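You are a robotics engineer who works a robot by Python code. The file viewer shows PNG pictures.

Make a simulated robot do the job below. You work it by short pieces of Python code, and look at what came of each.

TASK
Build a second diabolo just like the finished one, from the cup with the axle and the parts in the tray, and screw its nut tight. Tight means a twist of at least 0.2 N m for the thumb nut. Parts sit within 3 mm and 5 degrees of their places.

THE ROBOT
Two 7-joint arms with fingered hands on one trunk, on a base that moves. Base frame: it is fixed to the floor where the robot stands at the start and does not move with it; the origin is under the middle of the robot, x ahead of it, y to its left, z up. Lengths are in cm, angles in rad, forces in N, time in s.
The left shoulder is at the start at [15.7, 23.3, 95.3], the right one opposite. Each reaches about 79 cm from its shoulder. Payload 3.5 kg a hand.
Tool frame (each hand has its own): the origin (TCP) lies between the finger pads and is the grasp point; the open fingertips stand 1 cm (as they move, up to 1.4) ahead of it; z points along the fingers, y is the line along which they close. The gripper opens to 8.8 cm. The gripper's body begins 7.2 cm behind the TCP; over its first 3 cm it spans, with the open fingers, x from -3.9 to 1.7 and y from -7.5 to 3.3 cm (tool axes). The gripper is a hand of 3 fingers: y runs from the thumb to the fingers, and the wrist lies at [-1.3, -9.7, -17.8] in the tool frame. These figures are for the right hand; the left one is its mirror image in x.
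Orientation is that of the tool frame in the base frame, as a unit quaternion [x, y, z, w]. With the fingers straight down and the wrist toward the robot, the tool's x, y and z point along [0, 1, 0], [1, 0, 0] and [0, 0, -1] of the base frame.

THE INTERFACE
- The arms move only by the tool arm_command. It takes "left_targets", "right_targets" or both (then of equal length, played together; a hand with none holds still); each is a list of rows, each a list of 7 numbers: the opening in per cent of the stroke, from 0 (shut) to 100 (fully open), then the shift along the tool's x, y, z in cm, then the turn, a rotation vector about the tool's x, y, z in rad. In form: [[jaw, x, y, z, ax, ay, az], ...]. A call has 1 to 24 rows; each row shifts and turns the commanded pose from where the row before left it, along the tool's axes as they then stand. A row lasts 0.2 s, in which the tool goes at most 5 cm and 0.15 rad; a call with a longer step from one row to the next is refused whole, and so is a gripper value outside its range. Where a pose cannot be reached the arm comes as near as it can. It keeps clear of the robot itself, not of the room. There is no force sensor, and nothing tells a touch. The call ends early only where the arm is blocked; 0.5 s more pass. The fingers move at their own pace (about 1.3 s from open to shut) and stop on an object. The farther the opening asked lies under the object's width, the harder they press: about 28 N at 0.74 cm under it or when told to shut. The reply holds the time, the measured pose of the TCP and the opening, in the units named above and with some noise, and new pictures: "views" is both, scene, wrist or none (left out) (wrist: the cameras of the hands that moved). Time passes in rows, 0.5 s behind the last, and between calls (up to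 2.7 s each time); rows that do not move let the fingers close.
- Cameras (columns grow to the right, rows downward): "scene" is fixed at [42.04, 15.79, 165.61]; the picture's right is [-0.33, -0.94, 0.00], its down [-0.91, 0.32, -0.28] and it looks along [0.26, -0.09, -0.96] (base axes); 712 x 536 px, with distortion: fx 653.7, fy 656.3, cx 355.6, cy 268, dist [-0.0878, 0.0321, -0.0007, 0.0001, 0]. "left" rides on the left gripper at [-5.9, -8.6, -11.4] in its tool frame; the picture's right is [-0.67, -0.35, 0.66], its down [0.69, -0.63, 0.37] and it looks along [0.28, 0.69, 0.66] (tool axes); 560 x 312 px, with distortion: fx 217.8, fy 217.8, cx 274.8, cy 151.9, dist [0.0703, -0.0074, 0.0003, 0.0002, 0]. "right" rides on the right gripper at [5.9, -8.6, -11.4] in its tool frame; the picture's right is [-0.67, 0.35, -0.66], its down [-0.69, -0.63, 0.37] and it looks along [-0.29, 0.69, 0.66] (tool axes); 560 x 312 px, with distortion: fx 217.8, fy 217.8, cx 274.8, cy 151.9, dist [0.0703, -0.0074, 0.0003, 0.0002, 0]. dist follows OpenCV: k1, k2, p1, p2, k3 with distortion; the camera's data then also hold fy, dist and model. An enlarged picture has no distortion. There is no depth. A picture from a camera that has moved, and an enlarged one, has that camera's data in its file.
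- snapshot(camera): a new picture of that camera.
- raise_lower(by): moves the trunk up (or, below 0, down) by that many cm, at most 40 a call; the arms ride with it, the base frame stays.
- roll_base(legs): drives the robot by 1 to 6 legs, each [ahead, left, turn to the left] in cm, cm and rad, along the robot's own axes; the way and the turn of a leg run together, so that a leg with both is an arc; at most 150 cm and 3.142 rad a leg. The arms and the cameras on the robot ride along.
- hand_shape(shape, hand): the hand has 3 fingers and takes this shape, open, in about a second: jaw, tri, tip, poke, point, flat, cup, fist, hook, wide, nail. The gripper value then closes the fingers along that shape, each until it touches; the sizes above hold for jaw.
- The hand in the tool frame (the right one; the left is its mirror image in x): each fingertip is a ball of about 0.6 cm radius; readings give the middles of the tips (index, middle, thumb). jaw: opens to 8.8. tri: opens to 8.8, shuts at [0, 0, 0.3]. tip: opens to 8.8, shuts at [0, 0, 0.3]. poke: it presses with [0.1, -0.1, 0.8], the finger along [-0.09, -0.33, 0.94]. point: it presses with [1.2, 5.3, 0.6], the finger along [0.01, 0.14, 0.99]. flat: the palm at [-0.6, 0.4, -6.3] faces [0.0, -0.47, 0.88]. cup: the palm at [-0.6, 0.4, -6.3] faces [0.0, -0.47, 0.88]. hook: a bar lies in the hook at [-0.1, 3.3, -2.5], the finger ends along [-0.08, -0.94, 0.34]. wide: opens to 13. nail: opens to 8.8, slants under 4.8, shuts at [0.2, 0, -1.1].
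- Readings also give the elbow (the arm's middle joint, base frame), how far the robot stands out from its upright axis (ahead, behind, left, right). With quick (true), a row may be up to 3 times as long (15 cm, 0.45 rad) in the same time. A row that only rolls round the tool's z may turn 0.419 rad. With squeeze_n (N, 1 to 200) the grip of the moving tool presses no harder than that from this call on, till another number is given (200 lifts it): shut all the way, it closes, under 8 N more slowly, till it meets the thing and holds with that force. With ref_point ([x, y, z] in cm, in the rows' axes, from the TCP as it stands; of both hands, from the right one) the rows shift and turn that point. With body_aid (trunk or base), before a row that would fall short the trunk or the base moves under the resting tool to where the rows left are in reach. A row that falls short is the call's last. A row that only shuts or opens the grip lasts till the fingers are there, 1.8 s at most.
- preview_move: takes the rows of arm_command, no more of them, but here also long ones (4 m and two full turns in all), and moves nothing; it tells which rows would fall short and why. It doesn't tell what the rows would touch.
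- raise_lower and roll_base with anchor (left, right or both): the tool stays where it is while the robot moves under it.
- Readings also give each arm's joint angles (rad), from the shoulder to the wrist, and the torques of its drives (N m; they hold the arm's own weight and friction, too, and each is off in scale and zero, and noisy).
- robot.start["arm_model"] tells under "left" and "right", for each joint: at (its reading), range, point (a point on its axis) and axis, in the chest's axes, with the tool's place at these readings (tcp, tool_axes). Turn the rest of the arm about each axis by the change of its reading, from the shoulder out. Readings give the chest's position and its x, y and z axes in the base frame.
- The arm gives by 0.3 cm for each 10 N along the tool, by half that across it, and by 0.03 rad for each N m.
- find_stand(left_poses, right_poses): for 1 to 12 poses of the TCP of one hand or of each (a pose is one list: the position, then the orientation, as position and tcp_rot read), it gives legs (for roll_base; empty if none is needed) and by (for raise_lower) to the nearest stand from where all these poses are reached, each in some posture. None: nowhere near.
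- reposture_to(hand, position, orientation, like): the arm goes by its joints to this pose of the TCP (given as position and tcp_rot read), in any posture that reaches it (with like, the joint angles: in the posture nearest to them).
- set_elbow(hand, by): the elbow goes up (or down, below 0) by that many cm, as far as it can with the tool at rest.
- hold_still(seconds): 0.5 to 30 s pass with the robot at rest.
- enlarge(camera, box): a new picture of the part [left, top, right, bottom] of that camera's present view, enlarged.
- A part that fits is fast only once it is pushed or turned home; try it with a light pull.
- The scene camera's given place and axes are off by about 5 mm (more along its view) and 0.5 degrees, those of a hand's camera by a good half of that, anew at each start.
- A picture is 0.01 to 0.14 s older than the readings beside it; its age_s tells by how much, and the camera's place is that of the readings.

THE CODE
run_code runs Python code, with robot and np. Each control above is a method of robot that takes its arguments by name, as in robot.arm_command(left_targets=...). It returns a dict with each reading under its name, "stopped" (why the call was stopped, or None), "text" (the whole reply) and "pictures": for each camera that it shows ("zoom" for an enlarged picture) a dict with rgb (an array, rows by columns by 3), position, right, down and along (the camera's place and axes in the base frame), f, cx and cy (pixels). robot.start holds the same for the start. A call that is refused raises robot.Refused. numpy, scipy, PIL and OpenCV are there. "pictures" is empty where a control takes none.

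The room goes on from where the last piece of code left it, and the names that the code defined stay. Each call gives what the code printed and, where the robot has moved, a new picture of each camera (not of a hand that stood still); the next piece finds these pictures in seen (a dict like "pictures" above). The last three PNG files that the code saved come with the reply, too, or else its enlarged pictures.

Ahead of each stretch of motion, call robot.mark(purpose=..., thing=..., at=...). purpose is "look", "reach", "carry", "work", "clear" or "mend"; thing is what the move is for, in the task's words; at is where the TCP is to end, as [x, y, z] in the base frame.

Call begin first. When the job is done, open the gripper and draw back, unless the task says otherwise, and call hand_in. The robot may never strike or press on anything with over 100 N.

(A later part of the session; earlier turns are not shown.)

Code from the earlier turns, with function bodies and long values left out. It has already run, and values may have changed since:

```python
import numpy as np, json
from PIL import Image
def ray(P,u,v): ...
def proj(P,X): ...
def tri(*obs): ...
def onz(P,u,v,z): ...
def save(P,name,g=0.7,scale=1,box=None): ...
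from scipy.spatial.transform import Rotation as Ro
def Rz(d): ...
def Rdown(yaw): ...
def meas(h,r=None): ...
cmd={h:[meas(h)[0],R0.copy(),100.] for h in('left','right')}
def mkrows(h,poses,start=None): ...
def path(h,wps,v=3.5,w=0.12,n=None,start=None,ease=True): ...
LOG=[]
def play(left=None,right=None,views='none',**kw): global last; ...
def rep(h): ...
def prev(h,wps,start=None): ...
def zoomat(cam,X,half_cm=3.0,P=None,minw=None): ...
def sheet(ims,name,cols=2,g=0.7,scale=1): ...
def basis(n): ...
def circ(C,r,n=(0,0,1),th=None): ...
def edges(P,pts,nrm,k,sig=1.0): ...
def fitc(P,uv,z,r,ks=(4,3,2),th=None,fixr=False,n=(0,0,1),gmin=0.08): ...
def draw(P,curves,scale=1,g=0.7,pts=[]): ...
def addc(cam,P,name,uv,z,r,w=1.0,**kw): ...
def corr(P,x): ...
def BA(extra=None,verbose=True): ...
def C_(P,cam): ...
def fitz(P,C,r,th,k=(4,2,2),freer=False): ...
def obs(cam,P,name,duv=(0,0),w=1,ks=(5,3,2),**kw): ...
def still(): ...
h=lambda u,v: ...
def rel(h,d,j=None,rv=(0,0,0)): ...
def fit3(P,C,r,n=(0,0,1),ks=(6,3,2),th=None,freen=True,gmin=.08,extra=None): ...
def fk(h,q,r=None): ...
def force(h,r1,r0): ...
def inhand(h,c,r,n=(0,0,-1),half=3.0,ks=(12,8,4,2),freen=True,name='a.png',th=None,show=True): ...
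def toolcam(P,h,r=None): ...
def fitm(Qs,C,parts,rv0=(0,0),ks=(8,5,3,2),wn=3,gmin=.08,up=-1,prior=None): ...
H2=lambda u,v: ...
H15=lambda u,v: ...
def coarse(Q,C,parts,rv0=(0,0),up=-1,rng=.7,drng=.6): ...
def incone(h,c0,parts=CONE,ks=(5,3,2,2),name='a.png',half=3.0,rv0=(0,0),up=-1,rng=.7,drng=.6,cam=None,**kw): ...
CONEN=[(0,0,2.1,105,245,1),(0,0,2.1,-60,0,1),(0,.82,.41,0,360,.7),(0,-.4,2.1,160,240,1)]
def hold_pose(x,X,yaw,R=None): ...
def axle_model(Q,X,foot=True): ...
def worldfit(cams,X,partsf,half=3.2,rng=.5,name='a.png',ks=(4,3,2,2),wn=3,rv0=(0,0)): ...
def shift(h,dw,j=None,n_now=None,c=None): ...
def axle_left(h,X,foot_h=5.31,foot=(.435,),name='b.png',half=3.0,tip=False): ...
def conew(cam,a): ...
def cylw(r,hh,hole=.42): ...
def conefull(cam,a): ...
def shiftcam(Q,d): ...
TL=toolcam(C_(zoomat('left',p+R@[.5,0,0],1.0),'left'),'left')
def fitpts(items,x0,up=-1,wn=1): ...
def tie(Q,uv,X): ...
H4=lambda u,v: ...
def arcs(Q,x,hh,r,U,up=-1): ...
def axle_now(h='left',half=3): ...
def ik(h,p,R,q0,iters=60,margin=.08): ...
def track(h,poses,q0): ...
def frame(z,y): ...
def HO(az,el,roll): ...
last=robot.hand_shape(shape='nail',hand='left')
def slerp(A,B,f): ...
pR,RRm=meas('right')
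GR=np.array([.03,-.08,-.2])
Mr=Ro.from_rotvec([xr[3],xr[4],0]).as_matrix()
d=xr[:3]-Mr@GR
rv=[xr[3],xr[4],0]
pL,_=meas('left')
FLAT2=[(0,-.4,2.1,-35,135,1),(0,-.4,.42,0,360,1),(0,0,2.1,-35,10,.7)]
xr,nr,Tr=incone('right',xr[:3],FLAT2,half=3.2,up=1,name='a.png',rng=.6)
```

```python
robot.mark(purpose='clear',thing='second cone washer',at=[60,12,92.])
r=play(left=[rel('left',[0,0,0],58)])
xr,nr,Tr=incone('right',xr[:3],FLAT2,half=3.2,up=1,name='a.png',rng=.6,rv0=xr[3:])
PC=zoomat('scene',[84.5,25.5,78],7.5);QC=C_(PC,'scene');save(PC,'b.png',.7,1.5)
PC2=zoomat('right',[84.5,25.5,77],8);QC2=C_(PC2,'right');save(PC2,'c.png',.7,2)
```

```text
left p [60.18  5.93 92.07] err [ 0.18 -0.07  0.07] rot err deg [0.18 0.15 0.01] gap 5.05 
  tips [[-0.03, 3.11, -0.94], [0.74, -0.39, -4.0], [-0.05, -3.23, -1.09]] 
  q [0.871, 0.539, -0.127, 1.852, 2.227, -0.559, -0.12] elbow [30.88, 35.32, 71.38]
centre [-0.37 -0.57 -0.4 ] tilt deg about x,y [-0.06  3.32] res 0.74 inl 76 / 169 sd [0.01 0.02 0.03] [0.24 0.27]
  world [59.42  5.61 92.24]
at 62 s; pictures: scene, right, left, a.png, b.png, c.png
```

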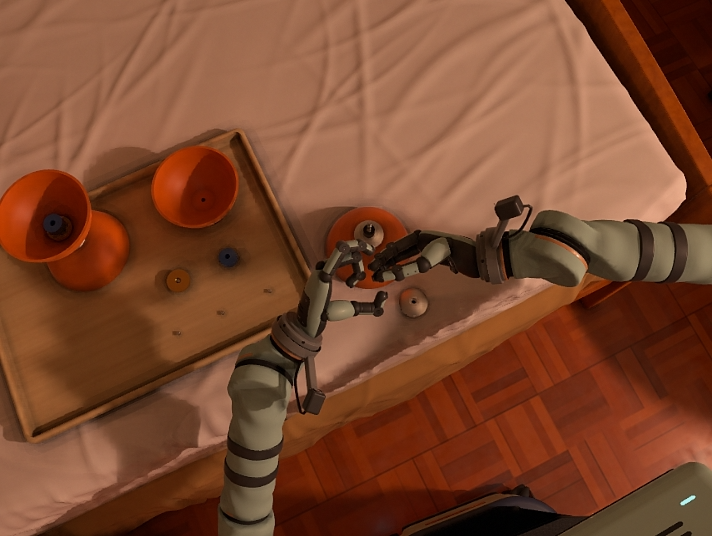

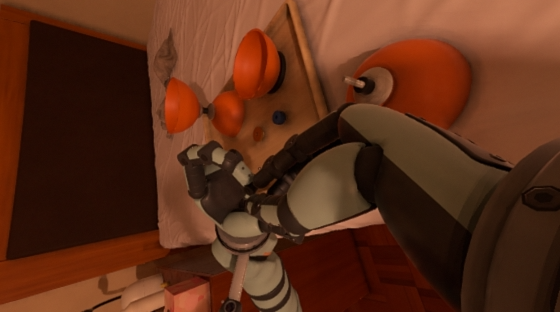

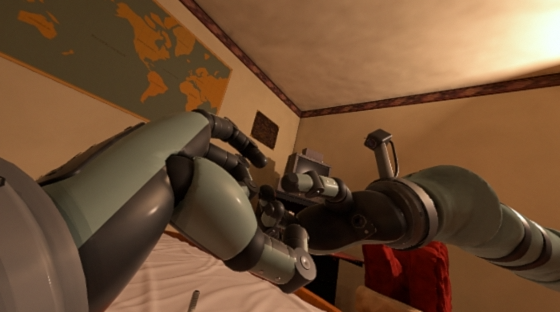

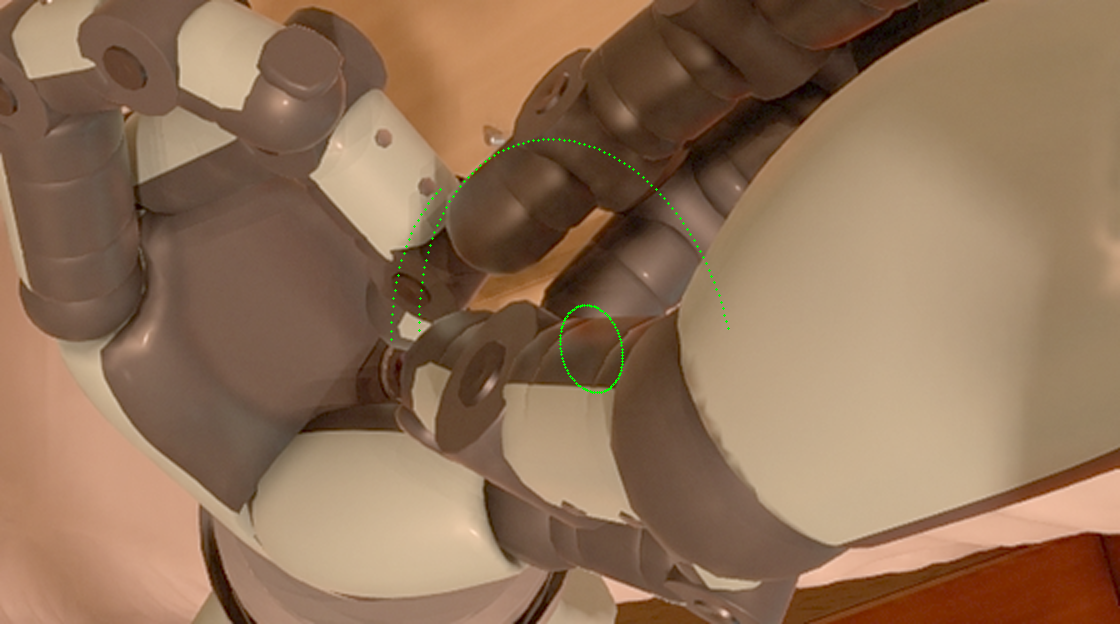

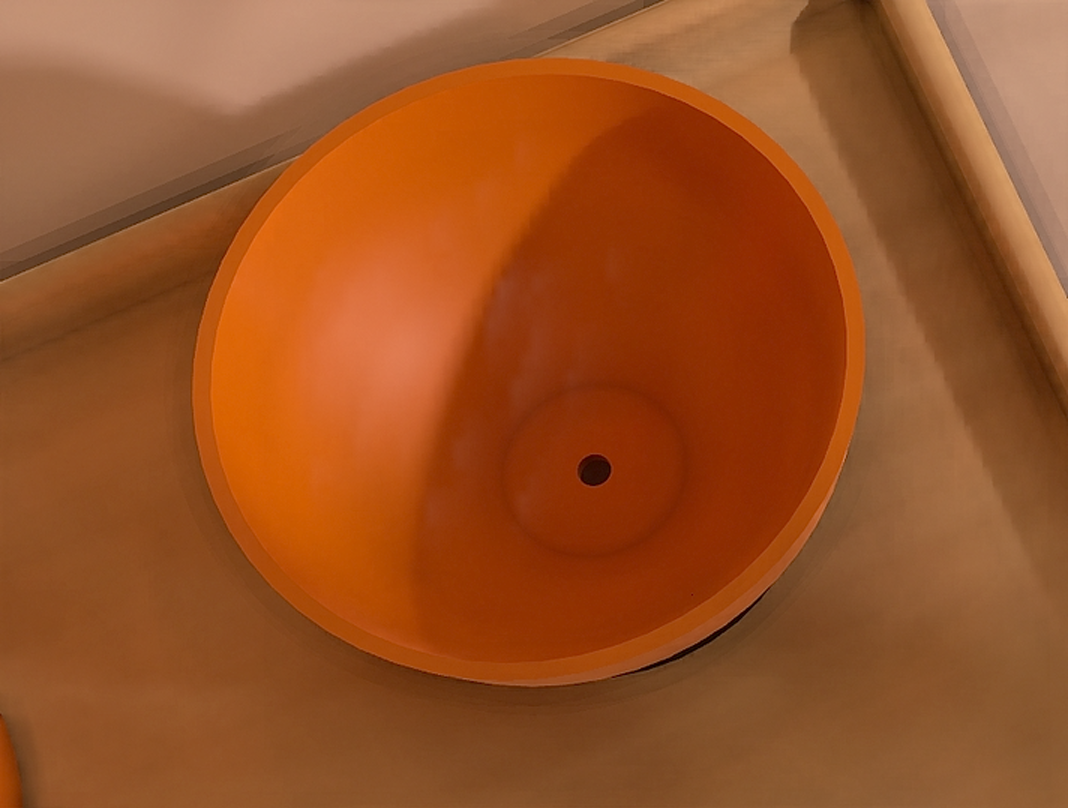

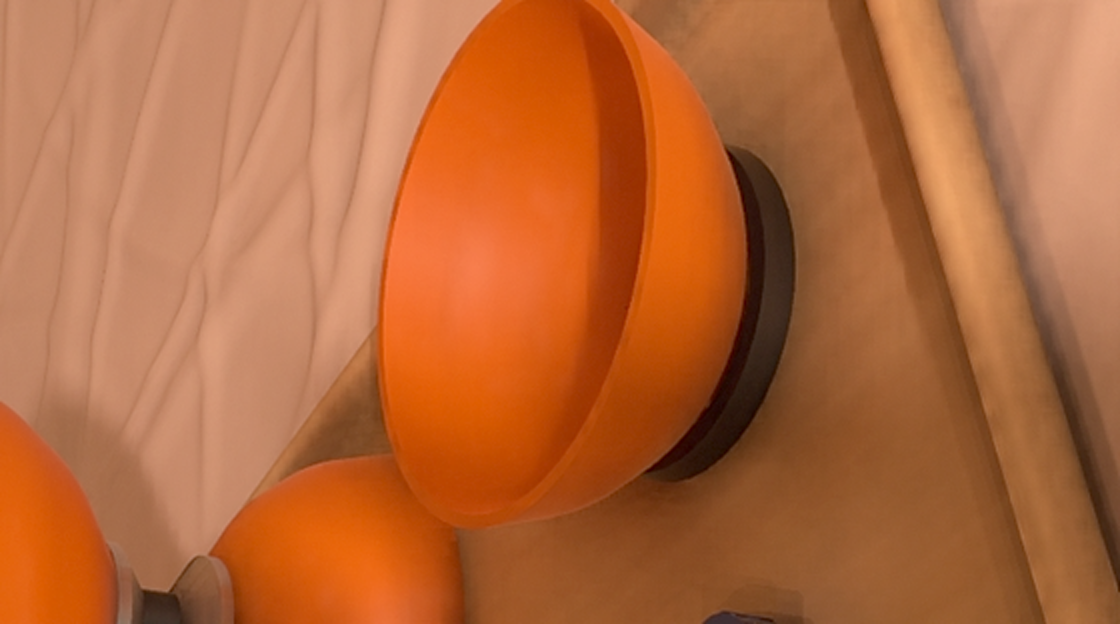

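```python
S=robot.snapshot(camera='scene')['pictures']['scene'];X=onz(C_(S,'scene'),414,302,73);print(X)
PD=zoomat('scene',X,3);save(PD,'a.png',.7,1.5)
for c in('left','right'): print(c,proj(C_(robot.snapshot(camera=c)['pictures'][c],c),X))
rep('right');print(last['text'])
```

```text
[59.2   0.61 73.  ]
left [281.37 618.03]
right [452.79 175.48]
right p [60.03  6.11 92.14] err [-0.04 -0.22  0.18] rot err deg [ 0.11  0.33 -0.21] gap 1.46 
  tips [[0.47, 1.27, 0.25], [-0.93, 1.19, 0.31], [0.01, -1.36, 0.23]] 
  q [1.731, 1.011, -1.112, 1.848, -1.669, 0.49, -1.009] elbow [41.82, -38.77, 94.46]
time: 61.9
left_position: [60.18, 5.93, 92.07]
left_tcp_rot: [0.654, 0.272, -0.271, 0.652]
left_finger_gap: 5.05
left_shape: nail
left_fingertips: [[-0.03, 3.11, -0.94], [0.74, -0.39, -4.0], [-0.05, -3.23, -1.09]]
left_joint angles: [0.871, 0.539, -0.127, 1.852, 2.227, -0.559, -0.12]
left_joint torques: [9.75, 4.39, 3.53, 3.46, 0.29, 0.26, 0.04]
left_elbow: [30.88, 35.32, 71.38]
right_position: [60.03, 6.11, 92.14]
right_tcp_rot: [-0.601, -0.298, -0.238, 0.703]
right_finger_gap: 1.46
right_shape: jaw
right_fingertips: [[0.47, 1.27, 0.25], [-0.93, 1.19, 0.31], [0.01, -1.36, 0.23]]
right_joint angles: [1.731, 1.011, -1.112, 1.848, -1.669, 0.49, -1.009]
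right_joint torques: [13.4, 4.19, 6.48, -0.65, 0.04, -0.44, -0.05]
right_elbow: [41.82, -38.77, 94.46]
left joints allow a turn about the tool's z of: [1.396, -2.618]
trunk travel left (down, up): [-5.5, 40.0]
robot x, y, heading: [0.01, -0.0, 0.003]
stands out: [64.6, 24.6, 42.4, 45.0]
chest position: [9.74, 0.0, 95.23]
chest axes: [[0.9112, -0.0001, -0.4119], [0.0, 1.0, -0.0001], [0.4119, 0.0001, 0.9112]]
at 62 s; pictures: a.png
```

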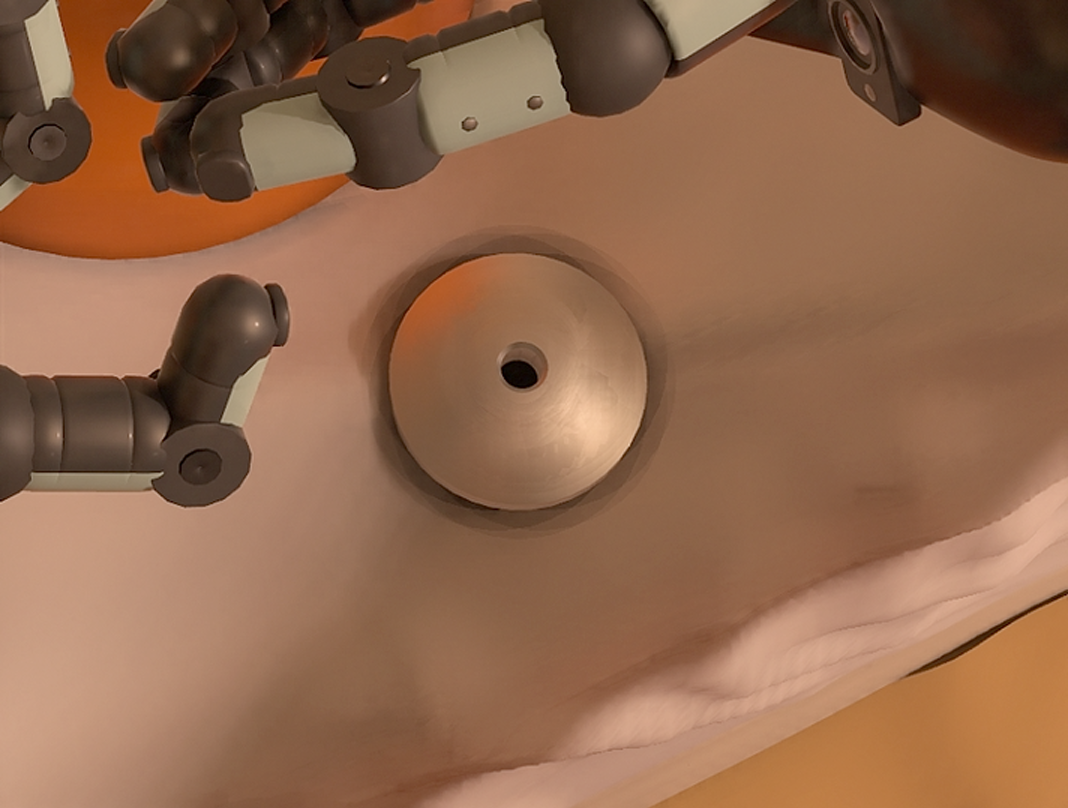

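```python
import glob,os
fs=sorted(glob.glob('*_*.png'),key=os.path.getmtime);print(fs[-24:])
im=Image.open([f for f in fs if 'zoom' in f][-1]);print(im.info)
print('spacer grip: index visual',[onz(TL,*H2(722,243),z) for z in(0,.15,.3)],'thumb',[onz(TL,*H2(745,470),z) for z in(0,.15,.3)])
```

```text
[]
Traceback (most recent call last):
  File "code59", line 4, in <module>
    im=Image.open([f for f in fs if 'zoom' in f][-1]);print(im.info)
                  ~~~~~~~~~~~~~~~~~~~~~~~~~~~~~~^^^^
IndexError: list index out of range
at 62 s; pictures: none, as the robot has not moved
```

```python
print(os.getcwd(),sorted(os.listdir('.'))[-30:])
print('spacer grip: index visual',[onz(TL,*H2(722,243),z) for z in(0,.15,.3)],'thumb',[onz(TL,*H2(745,470),z) for z in(0,.15,.3)])
for r_ in LOG[-5:]: print(r_['time'],r_['right_finger_gap'],r_['right_fingertips'],r_['right_joint torques'],r_['left_finger_gap'],r_['left_joint torques'])
```

```text
/workdir/runs/start0 ['.link', '.mark', '.new', '.shown', 'a.png', 'b.png', 'c.png', 'now.json', 'pics', 'printed.txt']
spacer grip: index visual [array([-0.66, -0.03,  0.  ]), array([-0.59,  0.08,  0.15]), array([-0.52,  0.19,  0.3 ])] thumb [array([-0.17, -1.2 ,  0.  ]), array([-0.09, -1.1 ,  0.15]), array([-0.01, -1.01,  0.3 ])]
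57.6 6.44 [[0.5, 3.72, 0.41], [-0.86, 3.81, 0.32], [-0.02, -3.83, 0.29]] [12.3, 4.83, 6.48, -0.91, 0.03, -0.43, -0.03] 3.39 [9.94, 4.86, 3.45, 3.54, 0.31, 0.27, 0.04]
59.1 5.62 [[0.59, 3.33, 0.36], [-0.88, 3.37, 0.26], [0.03, -3.33, 0.29]] [12.73, 4.51, 6.73, -0.75, 0.08, -0.44, -0.06] 3.39 [9.47, 4.11, 3.64, 3.31, 0.37, 0.21, 0.01]
59.8 4.35 [[0.53, 2.82, 0.46], [-0.86, 2.64, 0.29], [0.01, -2.98, 0.3]] [13.69, 4.14, 6.66, -0.42, 0.02, -0.46, 0.01] 3.39 [9.9, 4.61, 3.6, 3.52, 0.3, 0.3, 0.04]
60.6 3.54 [[0.52, 2.27, 0.38], [-0.92, 2.31, 0.26], [-0.02, -2.61, 0.26]] [13.46, 3.85, 6.53, -0.61, 0.03, -0.33, -0.07] 3.39 [9.53, 4.25, 4.1, 3.33, 0.35, 0.47, 0.02]
61.9 1.46 [[0.47, 1.27, 0.25], [-0.93, 1.19, 0.31], [0.01, -1.36, 0.23]] [13.4, 4.19, 6.48, -0.65, 0.04, -0.44, -0.05] 5.05 [9.75, 4.39, 3.53, 3.46, 0.29, 0.26, 0.04]
at 62 s; pictures: none, as the robot has not moved
```

```python
fs=sorted(os.listdir('pics'));print(fs[-26:])
for f in fs[-26:]:
    if f.endswith('png'):
        im=Image.open('pics/'+f);print(f,im.size,str(im.info)[:230])
```

```text
['313_zoom.json', '313_zoom.png', '314_scene.json', '314_scene.png', '315_zoom.json', '315_zoom.png', '316_right.json', '316_right.png', '317_zoom.json', '317_zoom.png', '318_left.json', '318_left.png', '318_right.json', '318_right.png', '318_scene.json', '318_scene.png', '319_scene.json', '319_scene.png', '320_scene.json', '320_scene.png', '321_zoom.json', '321_zoom.png', '322_left.json', '322_left.png', '323_right.json', '323_right.png']
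313_zoom.png (560, 312) {}
314_scene.png (712, 536) {}
315_zoom.png (712, 539) {}
316_right.png (560, 312) {}
317_zoom.png (560, 312) {}
318_left.png (560, 312) {}
318_right.png (560, 312) {}
318_scene.png (712, 536) {}
319_scene.png (712, 536) {}
320_scene.png (712, 536) {}
321_zoom.png (712, 539) {}
322_left.png (560, 312) {}
323_right.png (560, 312) {}
at 62 s; pictures: none, as the robot has not moved
```

```python
def load(n):
    d=json.load(open('pics/%s.json'%n));P={k:(np.array(v) if isinstance(v,list) else v) for k,v in d.items()};P['rgb']=np.array(Image.open('pics/%s.png'%n).convert('RGB'));return P
for f in fs[-60:]:
    if f.endswith('json'):
        d=json.load(open('pics/'+f));print(f,d.get('position'),d.get('f'))
```

```text
298_right.json [59.85, -6.34, 101.35] 217.8
299_zoom.json [59.85, -6.34, 101.35] 746.5
300_scene.json [42.04, 15.79, 165.61] 653.7
301_zoom.json [42.04, 15.79, 165.61] 3936.5
302_left.json [49.79, 17.19, 90.3] 217.8
303_zoom.json [49.79, 17.19, 90.3] 679.9
304_left.json [49.79, 17.19, 90.3] 217.8
304_right.json [59.85, -6.34, 101.35] 217.8
304_scene.json [42.04, 15.79, 165.61] 653.7
306_right.json [59.86, -6.32, 101.37] 217.8
307_zoom.json [59.86, -6.32, 101.37] 733.3
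308_left.json [49.77, 17.16, 90.29] 217.8
309_zoom.json [49.77, 17.16, 90.29] 679.9
310_left.json [49.77, 17.16, 90.29] 217.8
310_right.json [59.86, -6.32, 101.37] 217.8
310_scene.json [42.04, 15.79, 165.61] 653.7
312_right.json [59.84, -6.34, 101.36] 217.8
313_zoom.json [59.84, -6.34, 101.36] 733.3
314_scene.json [42.04, 15.79, 165.61] 653.7
315_zoom.json [42.04, 15.79, 165.61] 3301.8
316_right.json [59.84, -6.34, 101.36] 217.8
317_zoom.json [59.84, -6.34, 101.36] 868.5
318_left.json [49.79, 17.19, 90.3] 217.8
318_right.json [59.84, -6.34, 101.36] 217.8
318_scene.json [42.04, 15.79, 165.61] 653.7
319_scene.json [42.04, 15.79, 165.61] 653.7
320_scene.json [42.04, 15.79, 165.61] 653.7
321_zoom.json [42.04, 15.79, 165.61] 3913.9
322_left.json [49.79, 17.19, 90.3] 217.8
323_right.json [59.84, -6.34, 101.36] 217.8
at 62 s; pictures: none, as the robot has not moved
```

```python
rA=LOG[-2]
TRc=toolcam(C_(load('307_zoom'),'right'),'right',rA);TLc=toolcam(C_(load('309_zoom'),'left'),'right',rA)
xr,nr,cv_=fitm([TRc],[.1,-.27,-.16],FLAT2,rv0=np.radians([-1,1.6]),up=1,ks=(3,2))
pl=[(0,0,2.1,-130,-20,1),(0,.82,.41,0,360,1),(0,0,2.1,-200,-150,1)]
c=coarse(TLc,xr[:3]+[0,0,.7],pl,xr[3:],1,.6,.6)
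xl,nl,cv2_=fitm([TLc],c,pl,rv0=xr[3:],up=1,ks=(4,3,2))
TLc2=shiftcam(TLc,xr[:3]-xl[:3])
tp=np.array(rA['right_fingertips'])+[.18,-.09,-.62];print(tp)
cs=lambda T_:[circ(t,.58,n=t-T_['position']) for t in tp]+[circ(xr[:3],2.1,nr),circ(xr[:3]-.4*nr,2.1,nr),circ(xr[:3]+.82*nr,.41,nr)]
save(draw(TRc,cs(TRc),2,.5),'a.png',1);save(draw(TLc2,cs(TLc2),2,.5),'b.png',1)
print(tri((TLc2,*H2(735,165)),(TRc,*H2(395,545))))
```

```text
centre [ 0.1  -0.27 -0.16] tilt deg about x,y [-1.1   1.61] res 0.2 inl 175 / 195 sd [0.01 0.01 0.02] [0.17 0.14]
centre [-0.02 -0.12  0.37] tilt deg about x,y [-1.34  1.94] res 0.2 inl 133 / 157 sd [0.01 0.01 0.02] [0.26 0.24]
[[ 0.7   2.18 -0.24]
 [-0.74  2.22 -0.36]
 [ 0.16 -2.7  -0.36]]
(array([-0.13, -2.8 ,  0.46]), [0.01, 0.01])
at 62 s; pictures: a.png, b.png
```

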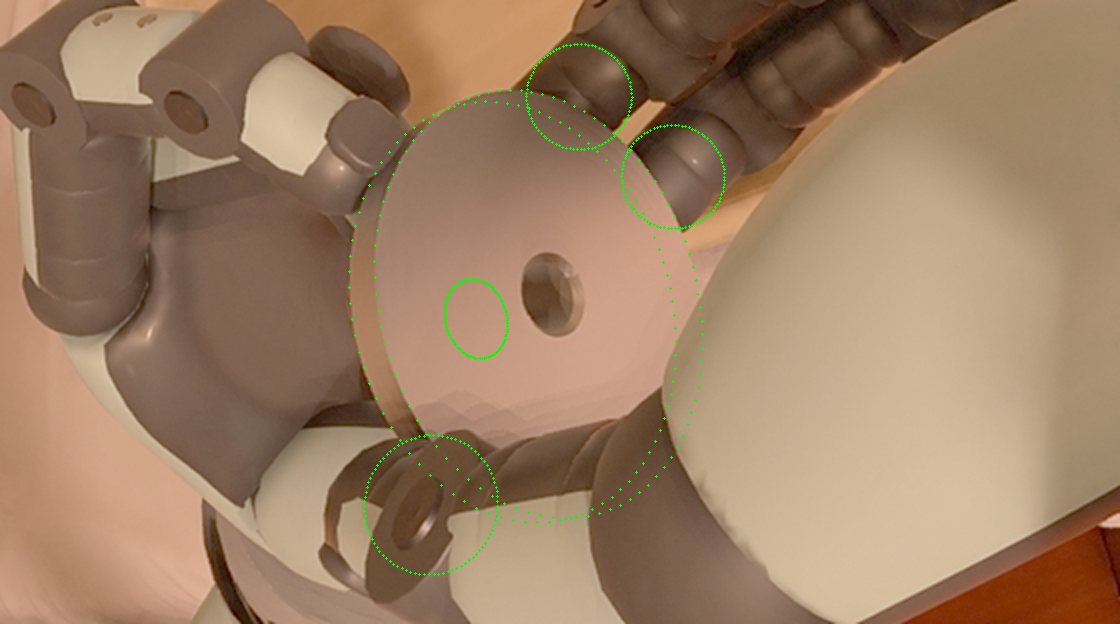

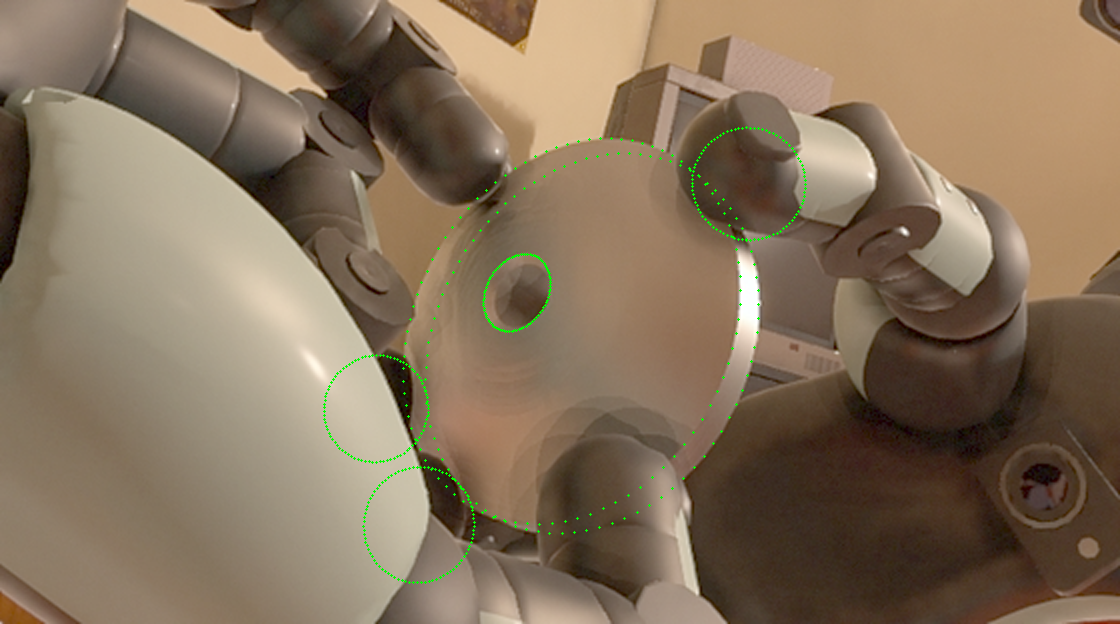

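```python
rB=LOG[-3]
T1=toolcam(C_(load('299_zoom'),'right'),'right',rB);T2=toolcam(C_(load('303_zoom'),'left'),'right',rB);T3=toolcam(C_(load('301_zoom'),'scene'),'right',rB)
xr,nr,cv_=fitm([T1],[.05,-.27,-.12],FLAT2,rv0=np.radians([.4,-.5]),up=1,ks=(3,2))
c=coarse(T2,xr[:3]+[0,0,.6],pl,xr[3:],1,.6,.6);xl,nl,_=fitm([T2],c,pl,rv0=xr[3:],up=1,ks=(4,3,2));T2=shiftcam(T2,xr[:3]-xl[:3])
T3=tie(T3,H15(436,415),xr[:3]+.82*nr)
ims=[]
tp=np.array(rB['right_fingertips'])+[.18,-.09,-.45]
cs=lambda T_:[circ(t,.58,n=t-T_['position']) for t in tp]+[circ(xr[:3],2.1,nr),circ(xr[:3]-.4*nr,2.1,nr),circ(xr[:3]+.82*nr,.41,nr)]
print(tp)
for T_,nm,s in((T1,'a.png',2),(T2,'b.png',2),(T3,'c.png',2)): save(draw(T_,cs(T_),s,.45),nm,1)
```

```text
centre [ 0.05 -0.27 -0.11] tilt deg about x,y [ 0.16 -0.38] res 0.23 inl 180 / 197 sd [0.01 0.01 0.02] [0.17 0.15]
centre [-0.04 -0.11  0.41] tilt deg about x,y [ 0.64 -0.15] res 0.24 inl 127 / 160 sd [0.01 0.01 0.02] [0.26 0.23]
tie [-0.14 -0.2  -0.39]
[[ 0.71  2.73  0.01]
 [-0.68  2.55 -0.16]
 [ 0.19 -3.07 -0.15]]
at 62 s; pictures: a.png, b.png, c.png
```

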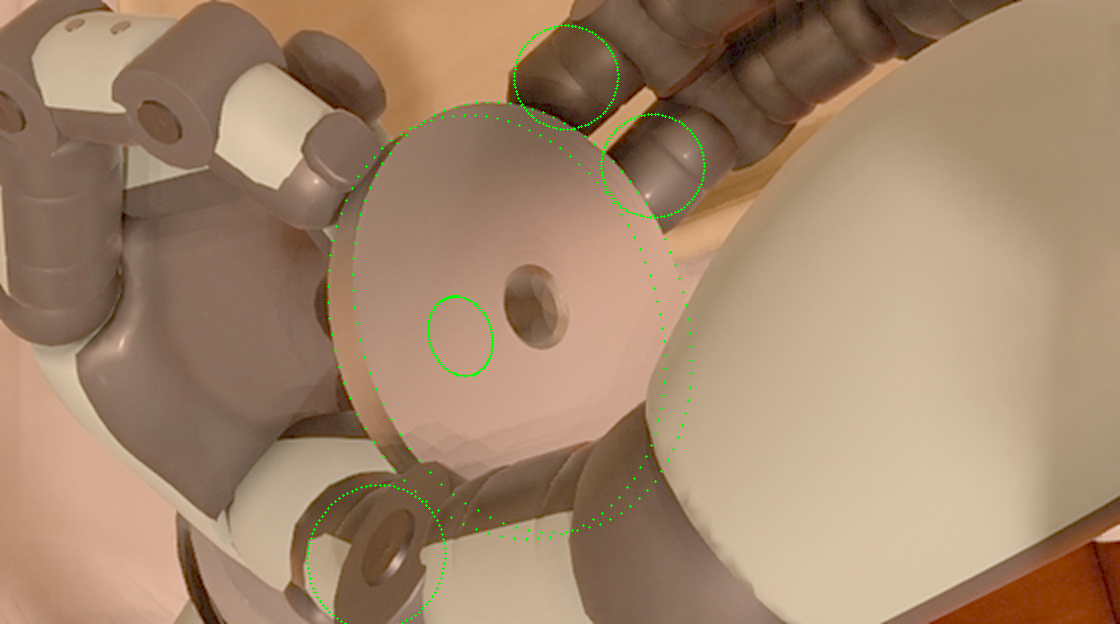

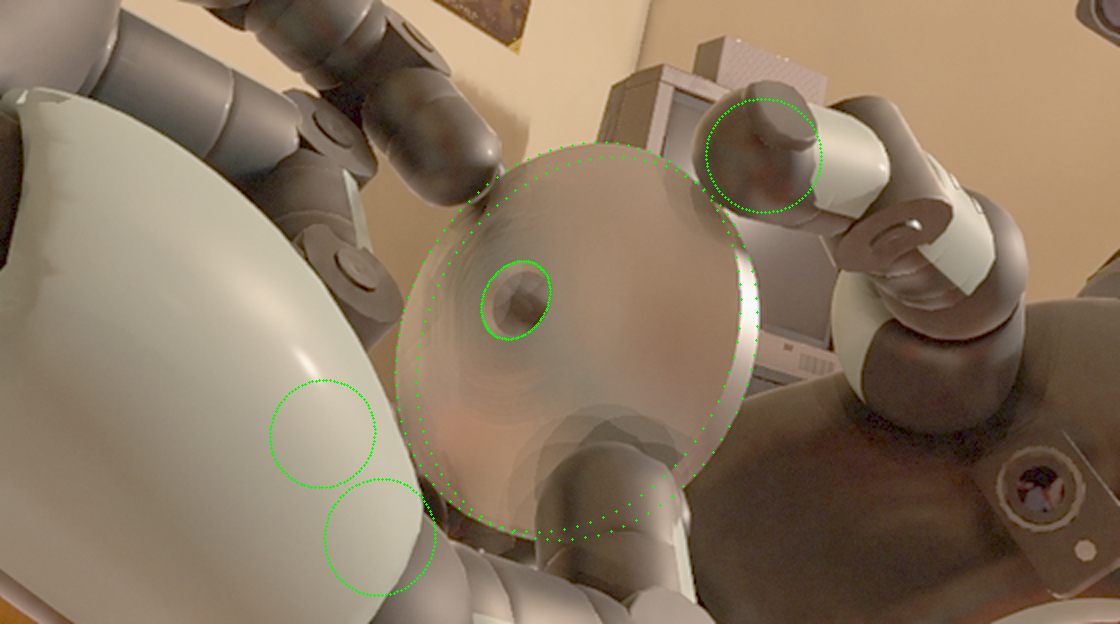

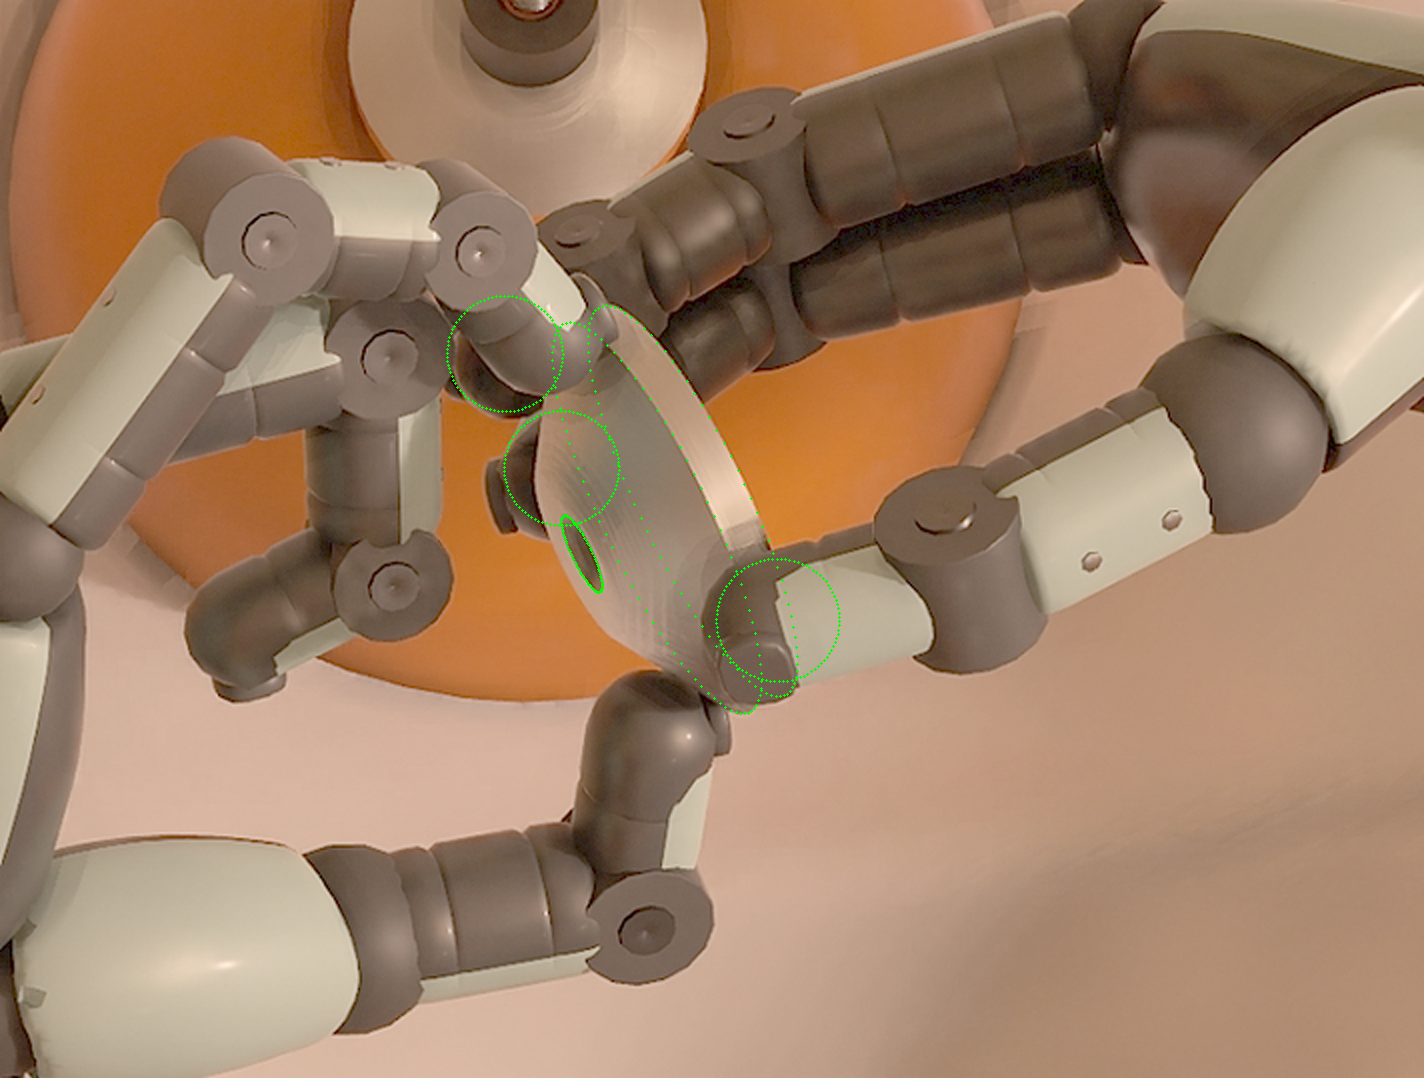

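```python
def conetop(cam,a): return [(0,2.1,0,360,1),(.82,.41,0,360,.7)]
xd,_=worldfit(['scene'],np.array([59.3,.5,72.7]),conetop,half=3,wn=1e4,rng=.8)
xa,_=worldfit(['scene'],np.array([69.5,4.2,78.7]),lambda c,a:[(0,2.1,a-100,a+100,1),(2.02,.8,0,360,1)],half=3,wn=1e4,rng=.8,name='b.png')
qL=last['left_joint angles'];qR=last['right_joint angles']
sL=[np.array([59,.5,74.]),Rdown(-71),0];qL0,e,m,t=track('left',path('left',[([59,10,90],slerp(cmd['left'][1],Rdown(-71),.5),0),sL],ease=False,v=6,w=.25),qL);print(qL0,e,m,t)
for H,(az,el,roll) in[([66,-3,92],(-71,-10,90)),([66,-3,92],(-71,-10,75)),([65,-3,91],(-71,-20,90)),([65,-3,91],(-80,-15,80)),([65,-3,93],(-71,0,80))]:
    RL,RR,_=HO(az,el,roll);H=np.array(H,float)
    q,e,m,t=track('left',path('left',[(H,RL,0)],v=6,w=.25,start=sL,ease=False),qL0);print(H,(az,el,roll),'L',q,round(e,2),round(m,2),round(t,1),fk('left',q)[3][[3,5]].round(0).tolist())
    q,e,m,t=track('right',path('right',[(H,RR,0)],v=6,w=.25,ease=False),qR)
    q2,e2,m2,t2=track('right',path('right',[([69,4,88],Rdown(15),0)],v=6,w=.25,start=[H,RR,0],ease=False),q)
    print('     R y',RR[:,1],q,round(e,2),round(m,2),round(t,1),'|',q2,round(e2,2),round(m2,2),round(t2,1),fk('right',q)[3][[3,5]].round(0).tolist())
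```

```text
coarse [59.25  0.65 72.67] 0
centre [59.17  0.74 73.18] tilt deg about x,y [0. 0.] res 0.18 inl 182 / 240 sd [0.01 0.01 0.07] [0. 0.]
coarse [69.44  4.14 78.69] 0
centre [69.35  4.13 78.93] tilt deg about x,y [-0.  0.] res 0.01 inl 164 / 190 sd [0.02 0.01 0.07] [0. 0.]
[ 1.49  0.74 -0.85  1.67  1.74 -1.39  0.27] 0.0014302912233383784 0.5672793568339012 4.078828476521972
[66. -3. 92.] (-71, -10, 90) L [ 1.13  0.19 -0.02  1.47  2.18 -0.91 -0.99] 0.0 0.6 4.4 [[37.0, 24.0, 73.0], [61.0, 16.0, 86.0]]
     R y [0.95 0.33 0.  ] [ 1.2   0.68 -0.38  1.45 -1.14  0.79 -2.82] 0.01 0.18 4.8 | [ 2.22  0.61 -1.43  1.24 -2.2   1.41 -2.61] 0.0 0.27 4.8 [[38.0, -36.0, 79.0], [62.0, -23.0, 88.0]]
[66. -3. 92.] (-71, -10, 75) L [ 1.07  0.22 -0.09  1.59  1.95 -0.65 -0.69] 0.0 0.62 3.9 [[35.0, 25.0, 72.0], [59.0, 15.0, 86.0]]
     R y [ 0.9   0.36 -0.25] [ 1.29  0.8  -0.51  1.47 -1.16  0.81 -2.5 ] 0.01 0.5 4.0 | [ 2.25  0.62 -1.47  1.24 -2.15  1.38 -2.59] 0.0 0.42 4.2 [[39.0, -38.0, 82.0], [63.0, -23.0, 90.0]]
[65. -3. 91.] (-71, -20, 90) L [ 1.13  0.34 -0.14  1.57  2.02 -0.84 -0.76] 0.0 0.74 3.6 [[37.0, 27.0, 74.0], [60.0, 16.0, 88.0]]
     R y [0.95 0.33 0.  ] [ 1.09  0.55 -0.28  1.48 -1.11  0.78 -2.86] 0.01 0.15 5.2 | [ 2.2   0.61 -1.39  1.24 -2.23  1.44 -2.62] 0.0 0.23 5.3 [[37.0, -34.0, 75.0], [61.0, -22.0, 84.0]]
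[65. -3. 91.] (-80, -15, 80) L [ 1.14  0.28 -0.09  1.48  2.18 -0.92 -0.73] 0.0 0.68 3.8 [[37.0, 26.0, 73.0], [61.0, 16.0, 86.0]]
     R y [ 0.96  0.22 -0.17] [ 1.13  0.77 -0.46  1.66 -1.25  0.5  -2.34] 0.01 0.66 3.8 | [ 2.25  0.62 -1.48  1.24 -2.15  1.37 -2.58] 0.0 0.42 5.2 [[37.0, -38.0, 79.0], [58.0, -22.0, 87.0]]
[65. -3. 93.] (-71, 0, 80) L [ 1.05  0.05  0.04  1.54  2.19 -0.81 -1.  ] 0.0 0.45 4.9 [[34.0, 20.0, 71.0], [59.0, 14.0, 83.0]]
     R y [ 0.93  0.32 -0.17] [ 1.36  0.9  -0.59  1.54 -1.21  0.78 -2.5 ] 0.01 0.5 3.6 | [ 2.26  0.62 -1.49  1.24 -2.13  1.36 -2.58] 0.0 0.42 4.1 [[39.0, -40.0, 85.0], [62.0, -23.0, 93.0]]
at 62 s; pictures: a.png, b.png
```

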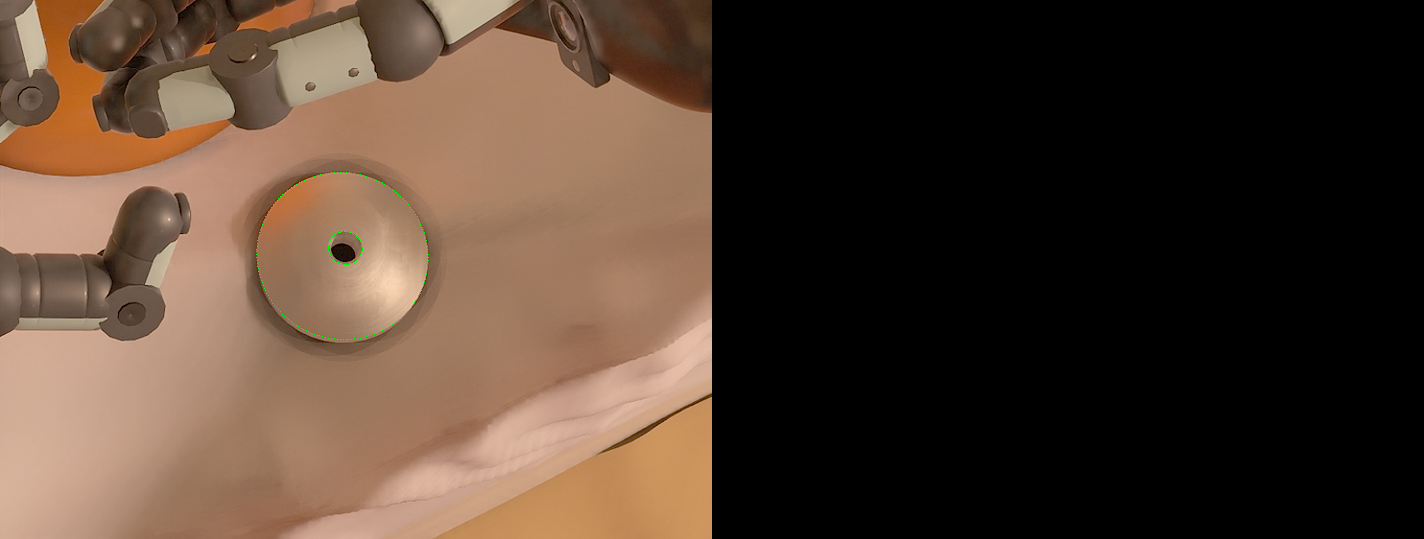

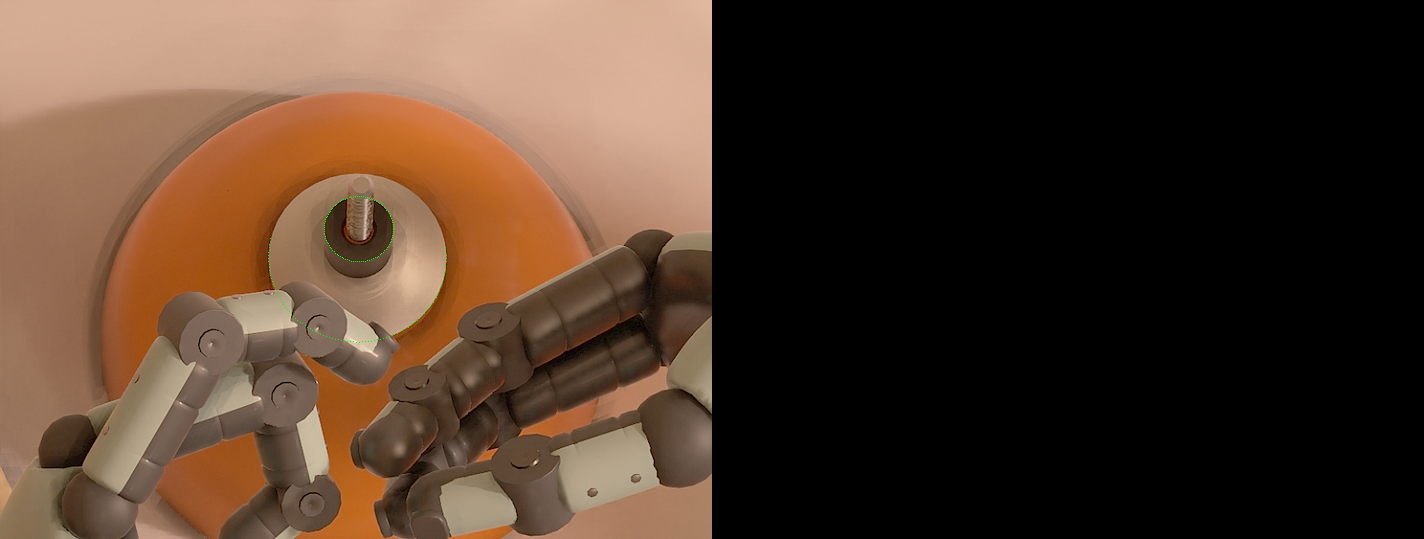

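```python
H=np.array([65.5,-3,92.]);RL,RR,_=HO(-75,-12,80)
robot.mark(purpose='mend',thing='second cone washer',at=[59.0,0.55,71.6])
pR0,RR0,_=cmd['right'];pL0,RL0,_=cmd['left']
wr=[(pR0-RR0[:,2]*6,RR0,72),(H-RR[:,2]*12,RR,72)]
wl=[(pL0+[0,1.5,-.5],slerp(RL0,Rdown(-71),.15),54.5),([59.3,4,84],slerp(RL0,Rdown(-71),.75),54.5),([59.0,.55,75.5],Rdown(-71),54.5)]
pl=path('left',wl,v=3,w=.125);pr=path('right',wr,v=3,w=.11);print(len(pl),len(pr))
n_=max(len(pl),len(pr));pad=lambda a:a+[a[-1]]*(n_-len(a))
r=robot.preview_move(left_targets=mkrows('left',pad(pl)),right_targets=mkrows('right',pad(pr)));print(r['text'])
if 'every row' in r['text']:
    r=play(left=pl,right=pr)
    p,R=meas('left')
    x,n,T=incone('left',R.T@(np.array([59.0,.6,72.8])-p),[(0,0,2.1,60,240,1),(0,0,2.1,-30,60,1),(0,.82,.41,0,360,.7),(0,-.4,2.1,160,235,1)],half=3.4)
```

```text
15 10
every row is in reach
left fingertips at the last pose, as now bent (base frame): [[60.0, -2.5, 76.5], [59.5, 1.0, 79.6], [58.0, 3.4, 76.6]]
right fingertips at the last pose, as now bent (base frame): [[69.1, -14.0, 90.1], [68.7, -13.9, 88.7], [67.4, -14.6, 89.8]]
left p [58.94  0.4  75.44] err [-0.06 -0.15 -0.06] rot err deg [-0.06  0.34  0.  ] gap 4.79 
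  tips [[-0.04, 2.99, -1.11], [0.69, -0.24, -3.97], [0.04, -3.08, -1.13]] 
  q [1.555, 0.785, -0.897, 1.693, 1.784, -1.365, 0.297] elbow [42.57, 34.41, 88.03]
right p [ 68.43 -14.48  89.58] err [-0.11 -0.14  0.07] rot err deg [ 0.04  0.02 -0.22] gap 6.4 
  tips [[0.51, 3.88, 0.4], [-0.92, 3.74, 0.26], [-0.03, -3.81, 0.29]] 
  q [1.138, 0.892, -0.349, 1.337, -0.983, 0.986, -2.866] elbow [36.04, -41.45, 81.18]
centre [ 0.33 -0.19  2.59] tilt deg about x,y [-0.11  0.59] res 0.16 inl 219 / 248 sd [0.01 0.01 0.02] [0.11 0.13]
  world [59.18  0.68 72.84]
at 66 s; pictures: scene, right, left, a.png
```

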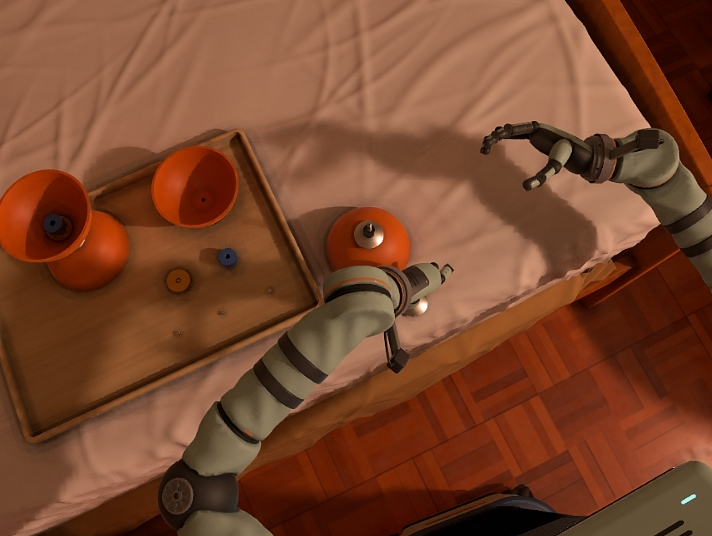

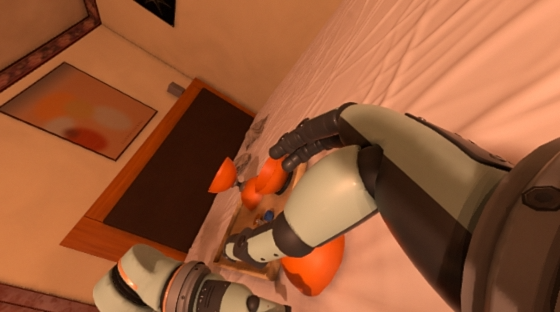

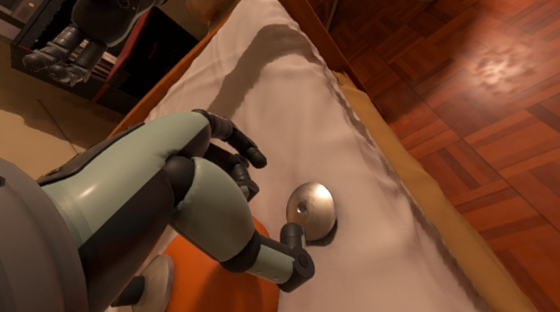

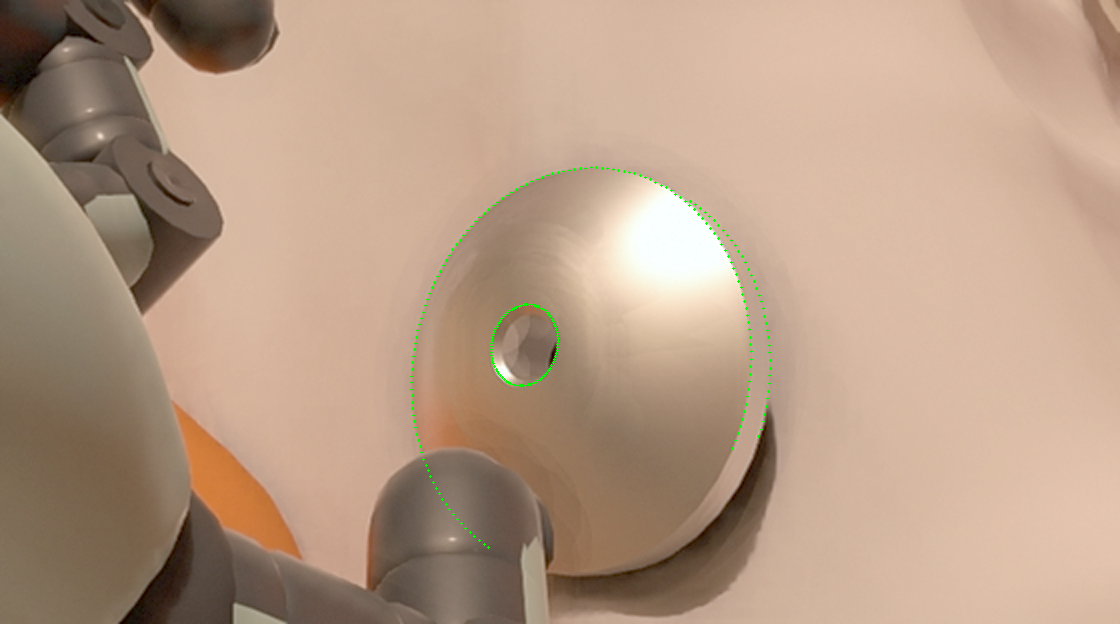

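```python
ref=last
r=play(left=path('left',[rel('left',[.4,-.19,2.0]),rel('left',[.4,-.19,3.6])],v=1.2,n=5))
print(force('left',last,ref)[0])
x,n,T=incone('left',[-.1,0,-1.0],CONEN,half=3.4)
```

```text
left p [59.24  0.62 72.3 ] err [-0.08 -0.24  0.4 ] rot err deg [-0.04  0.23  0.  ] gap 4.79 
  tips [[-0.04, 2.99, -1.11], [0.69, -0.24, -3.97], [0.04, -2.97, -1.13]] 
  q [1.492, 0.766, -0.906, 1.67, 1.723, -1.318, 0.243] elbow [42.14, 34.43, 86.12]
[0.36 1.14 8.  ]
centre [-0.24 -0.08 -0.46] tilt deg about x,y [-0.13  0.32] res 0.19 inl 199 / 220 sd [0.01 0.01 0.01] [0.17 0.16]
  world [58.99  0.61 72.76]
at 67 s; pictures: scene, left, a.png
```

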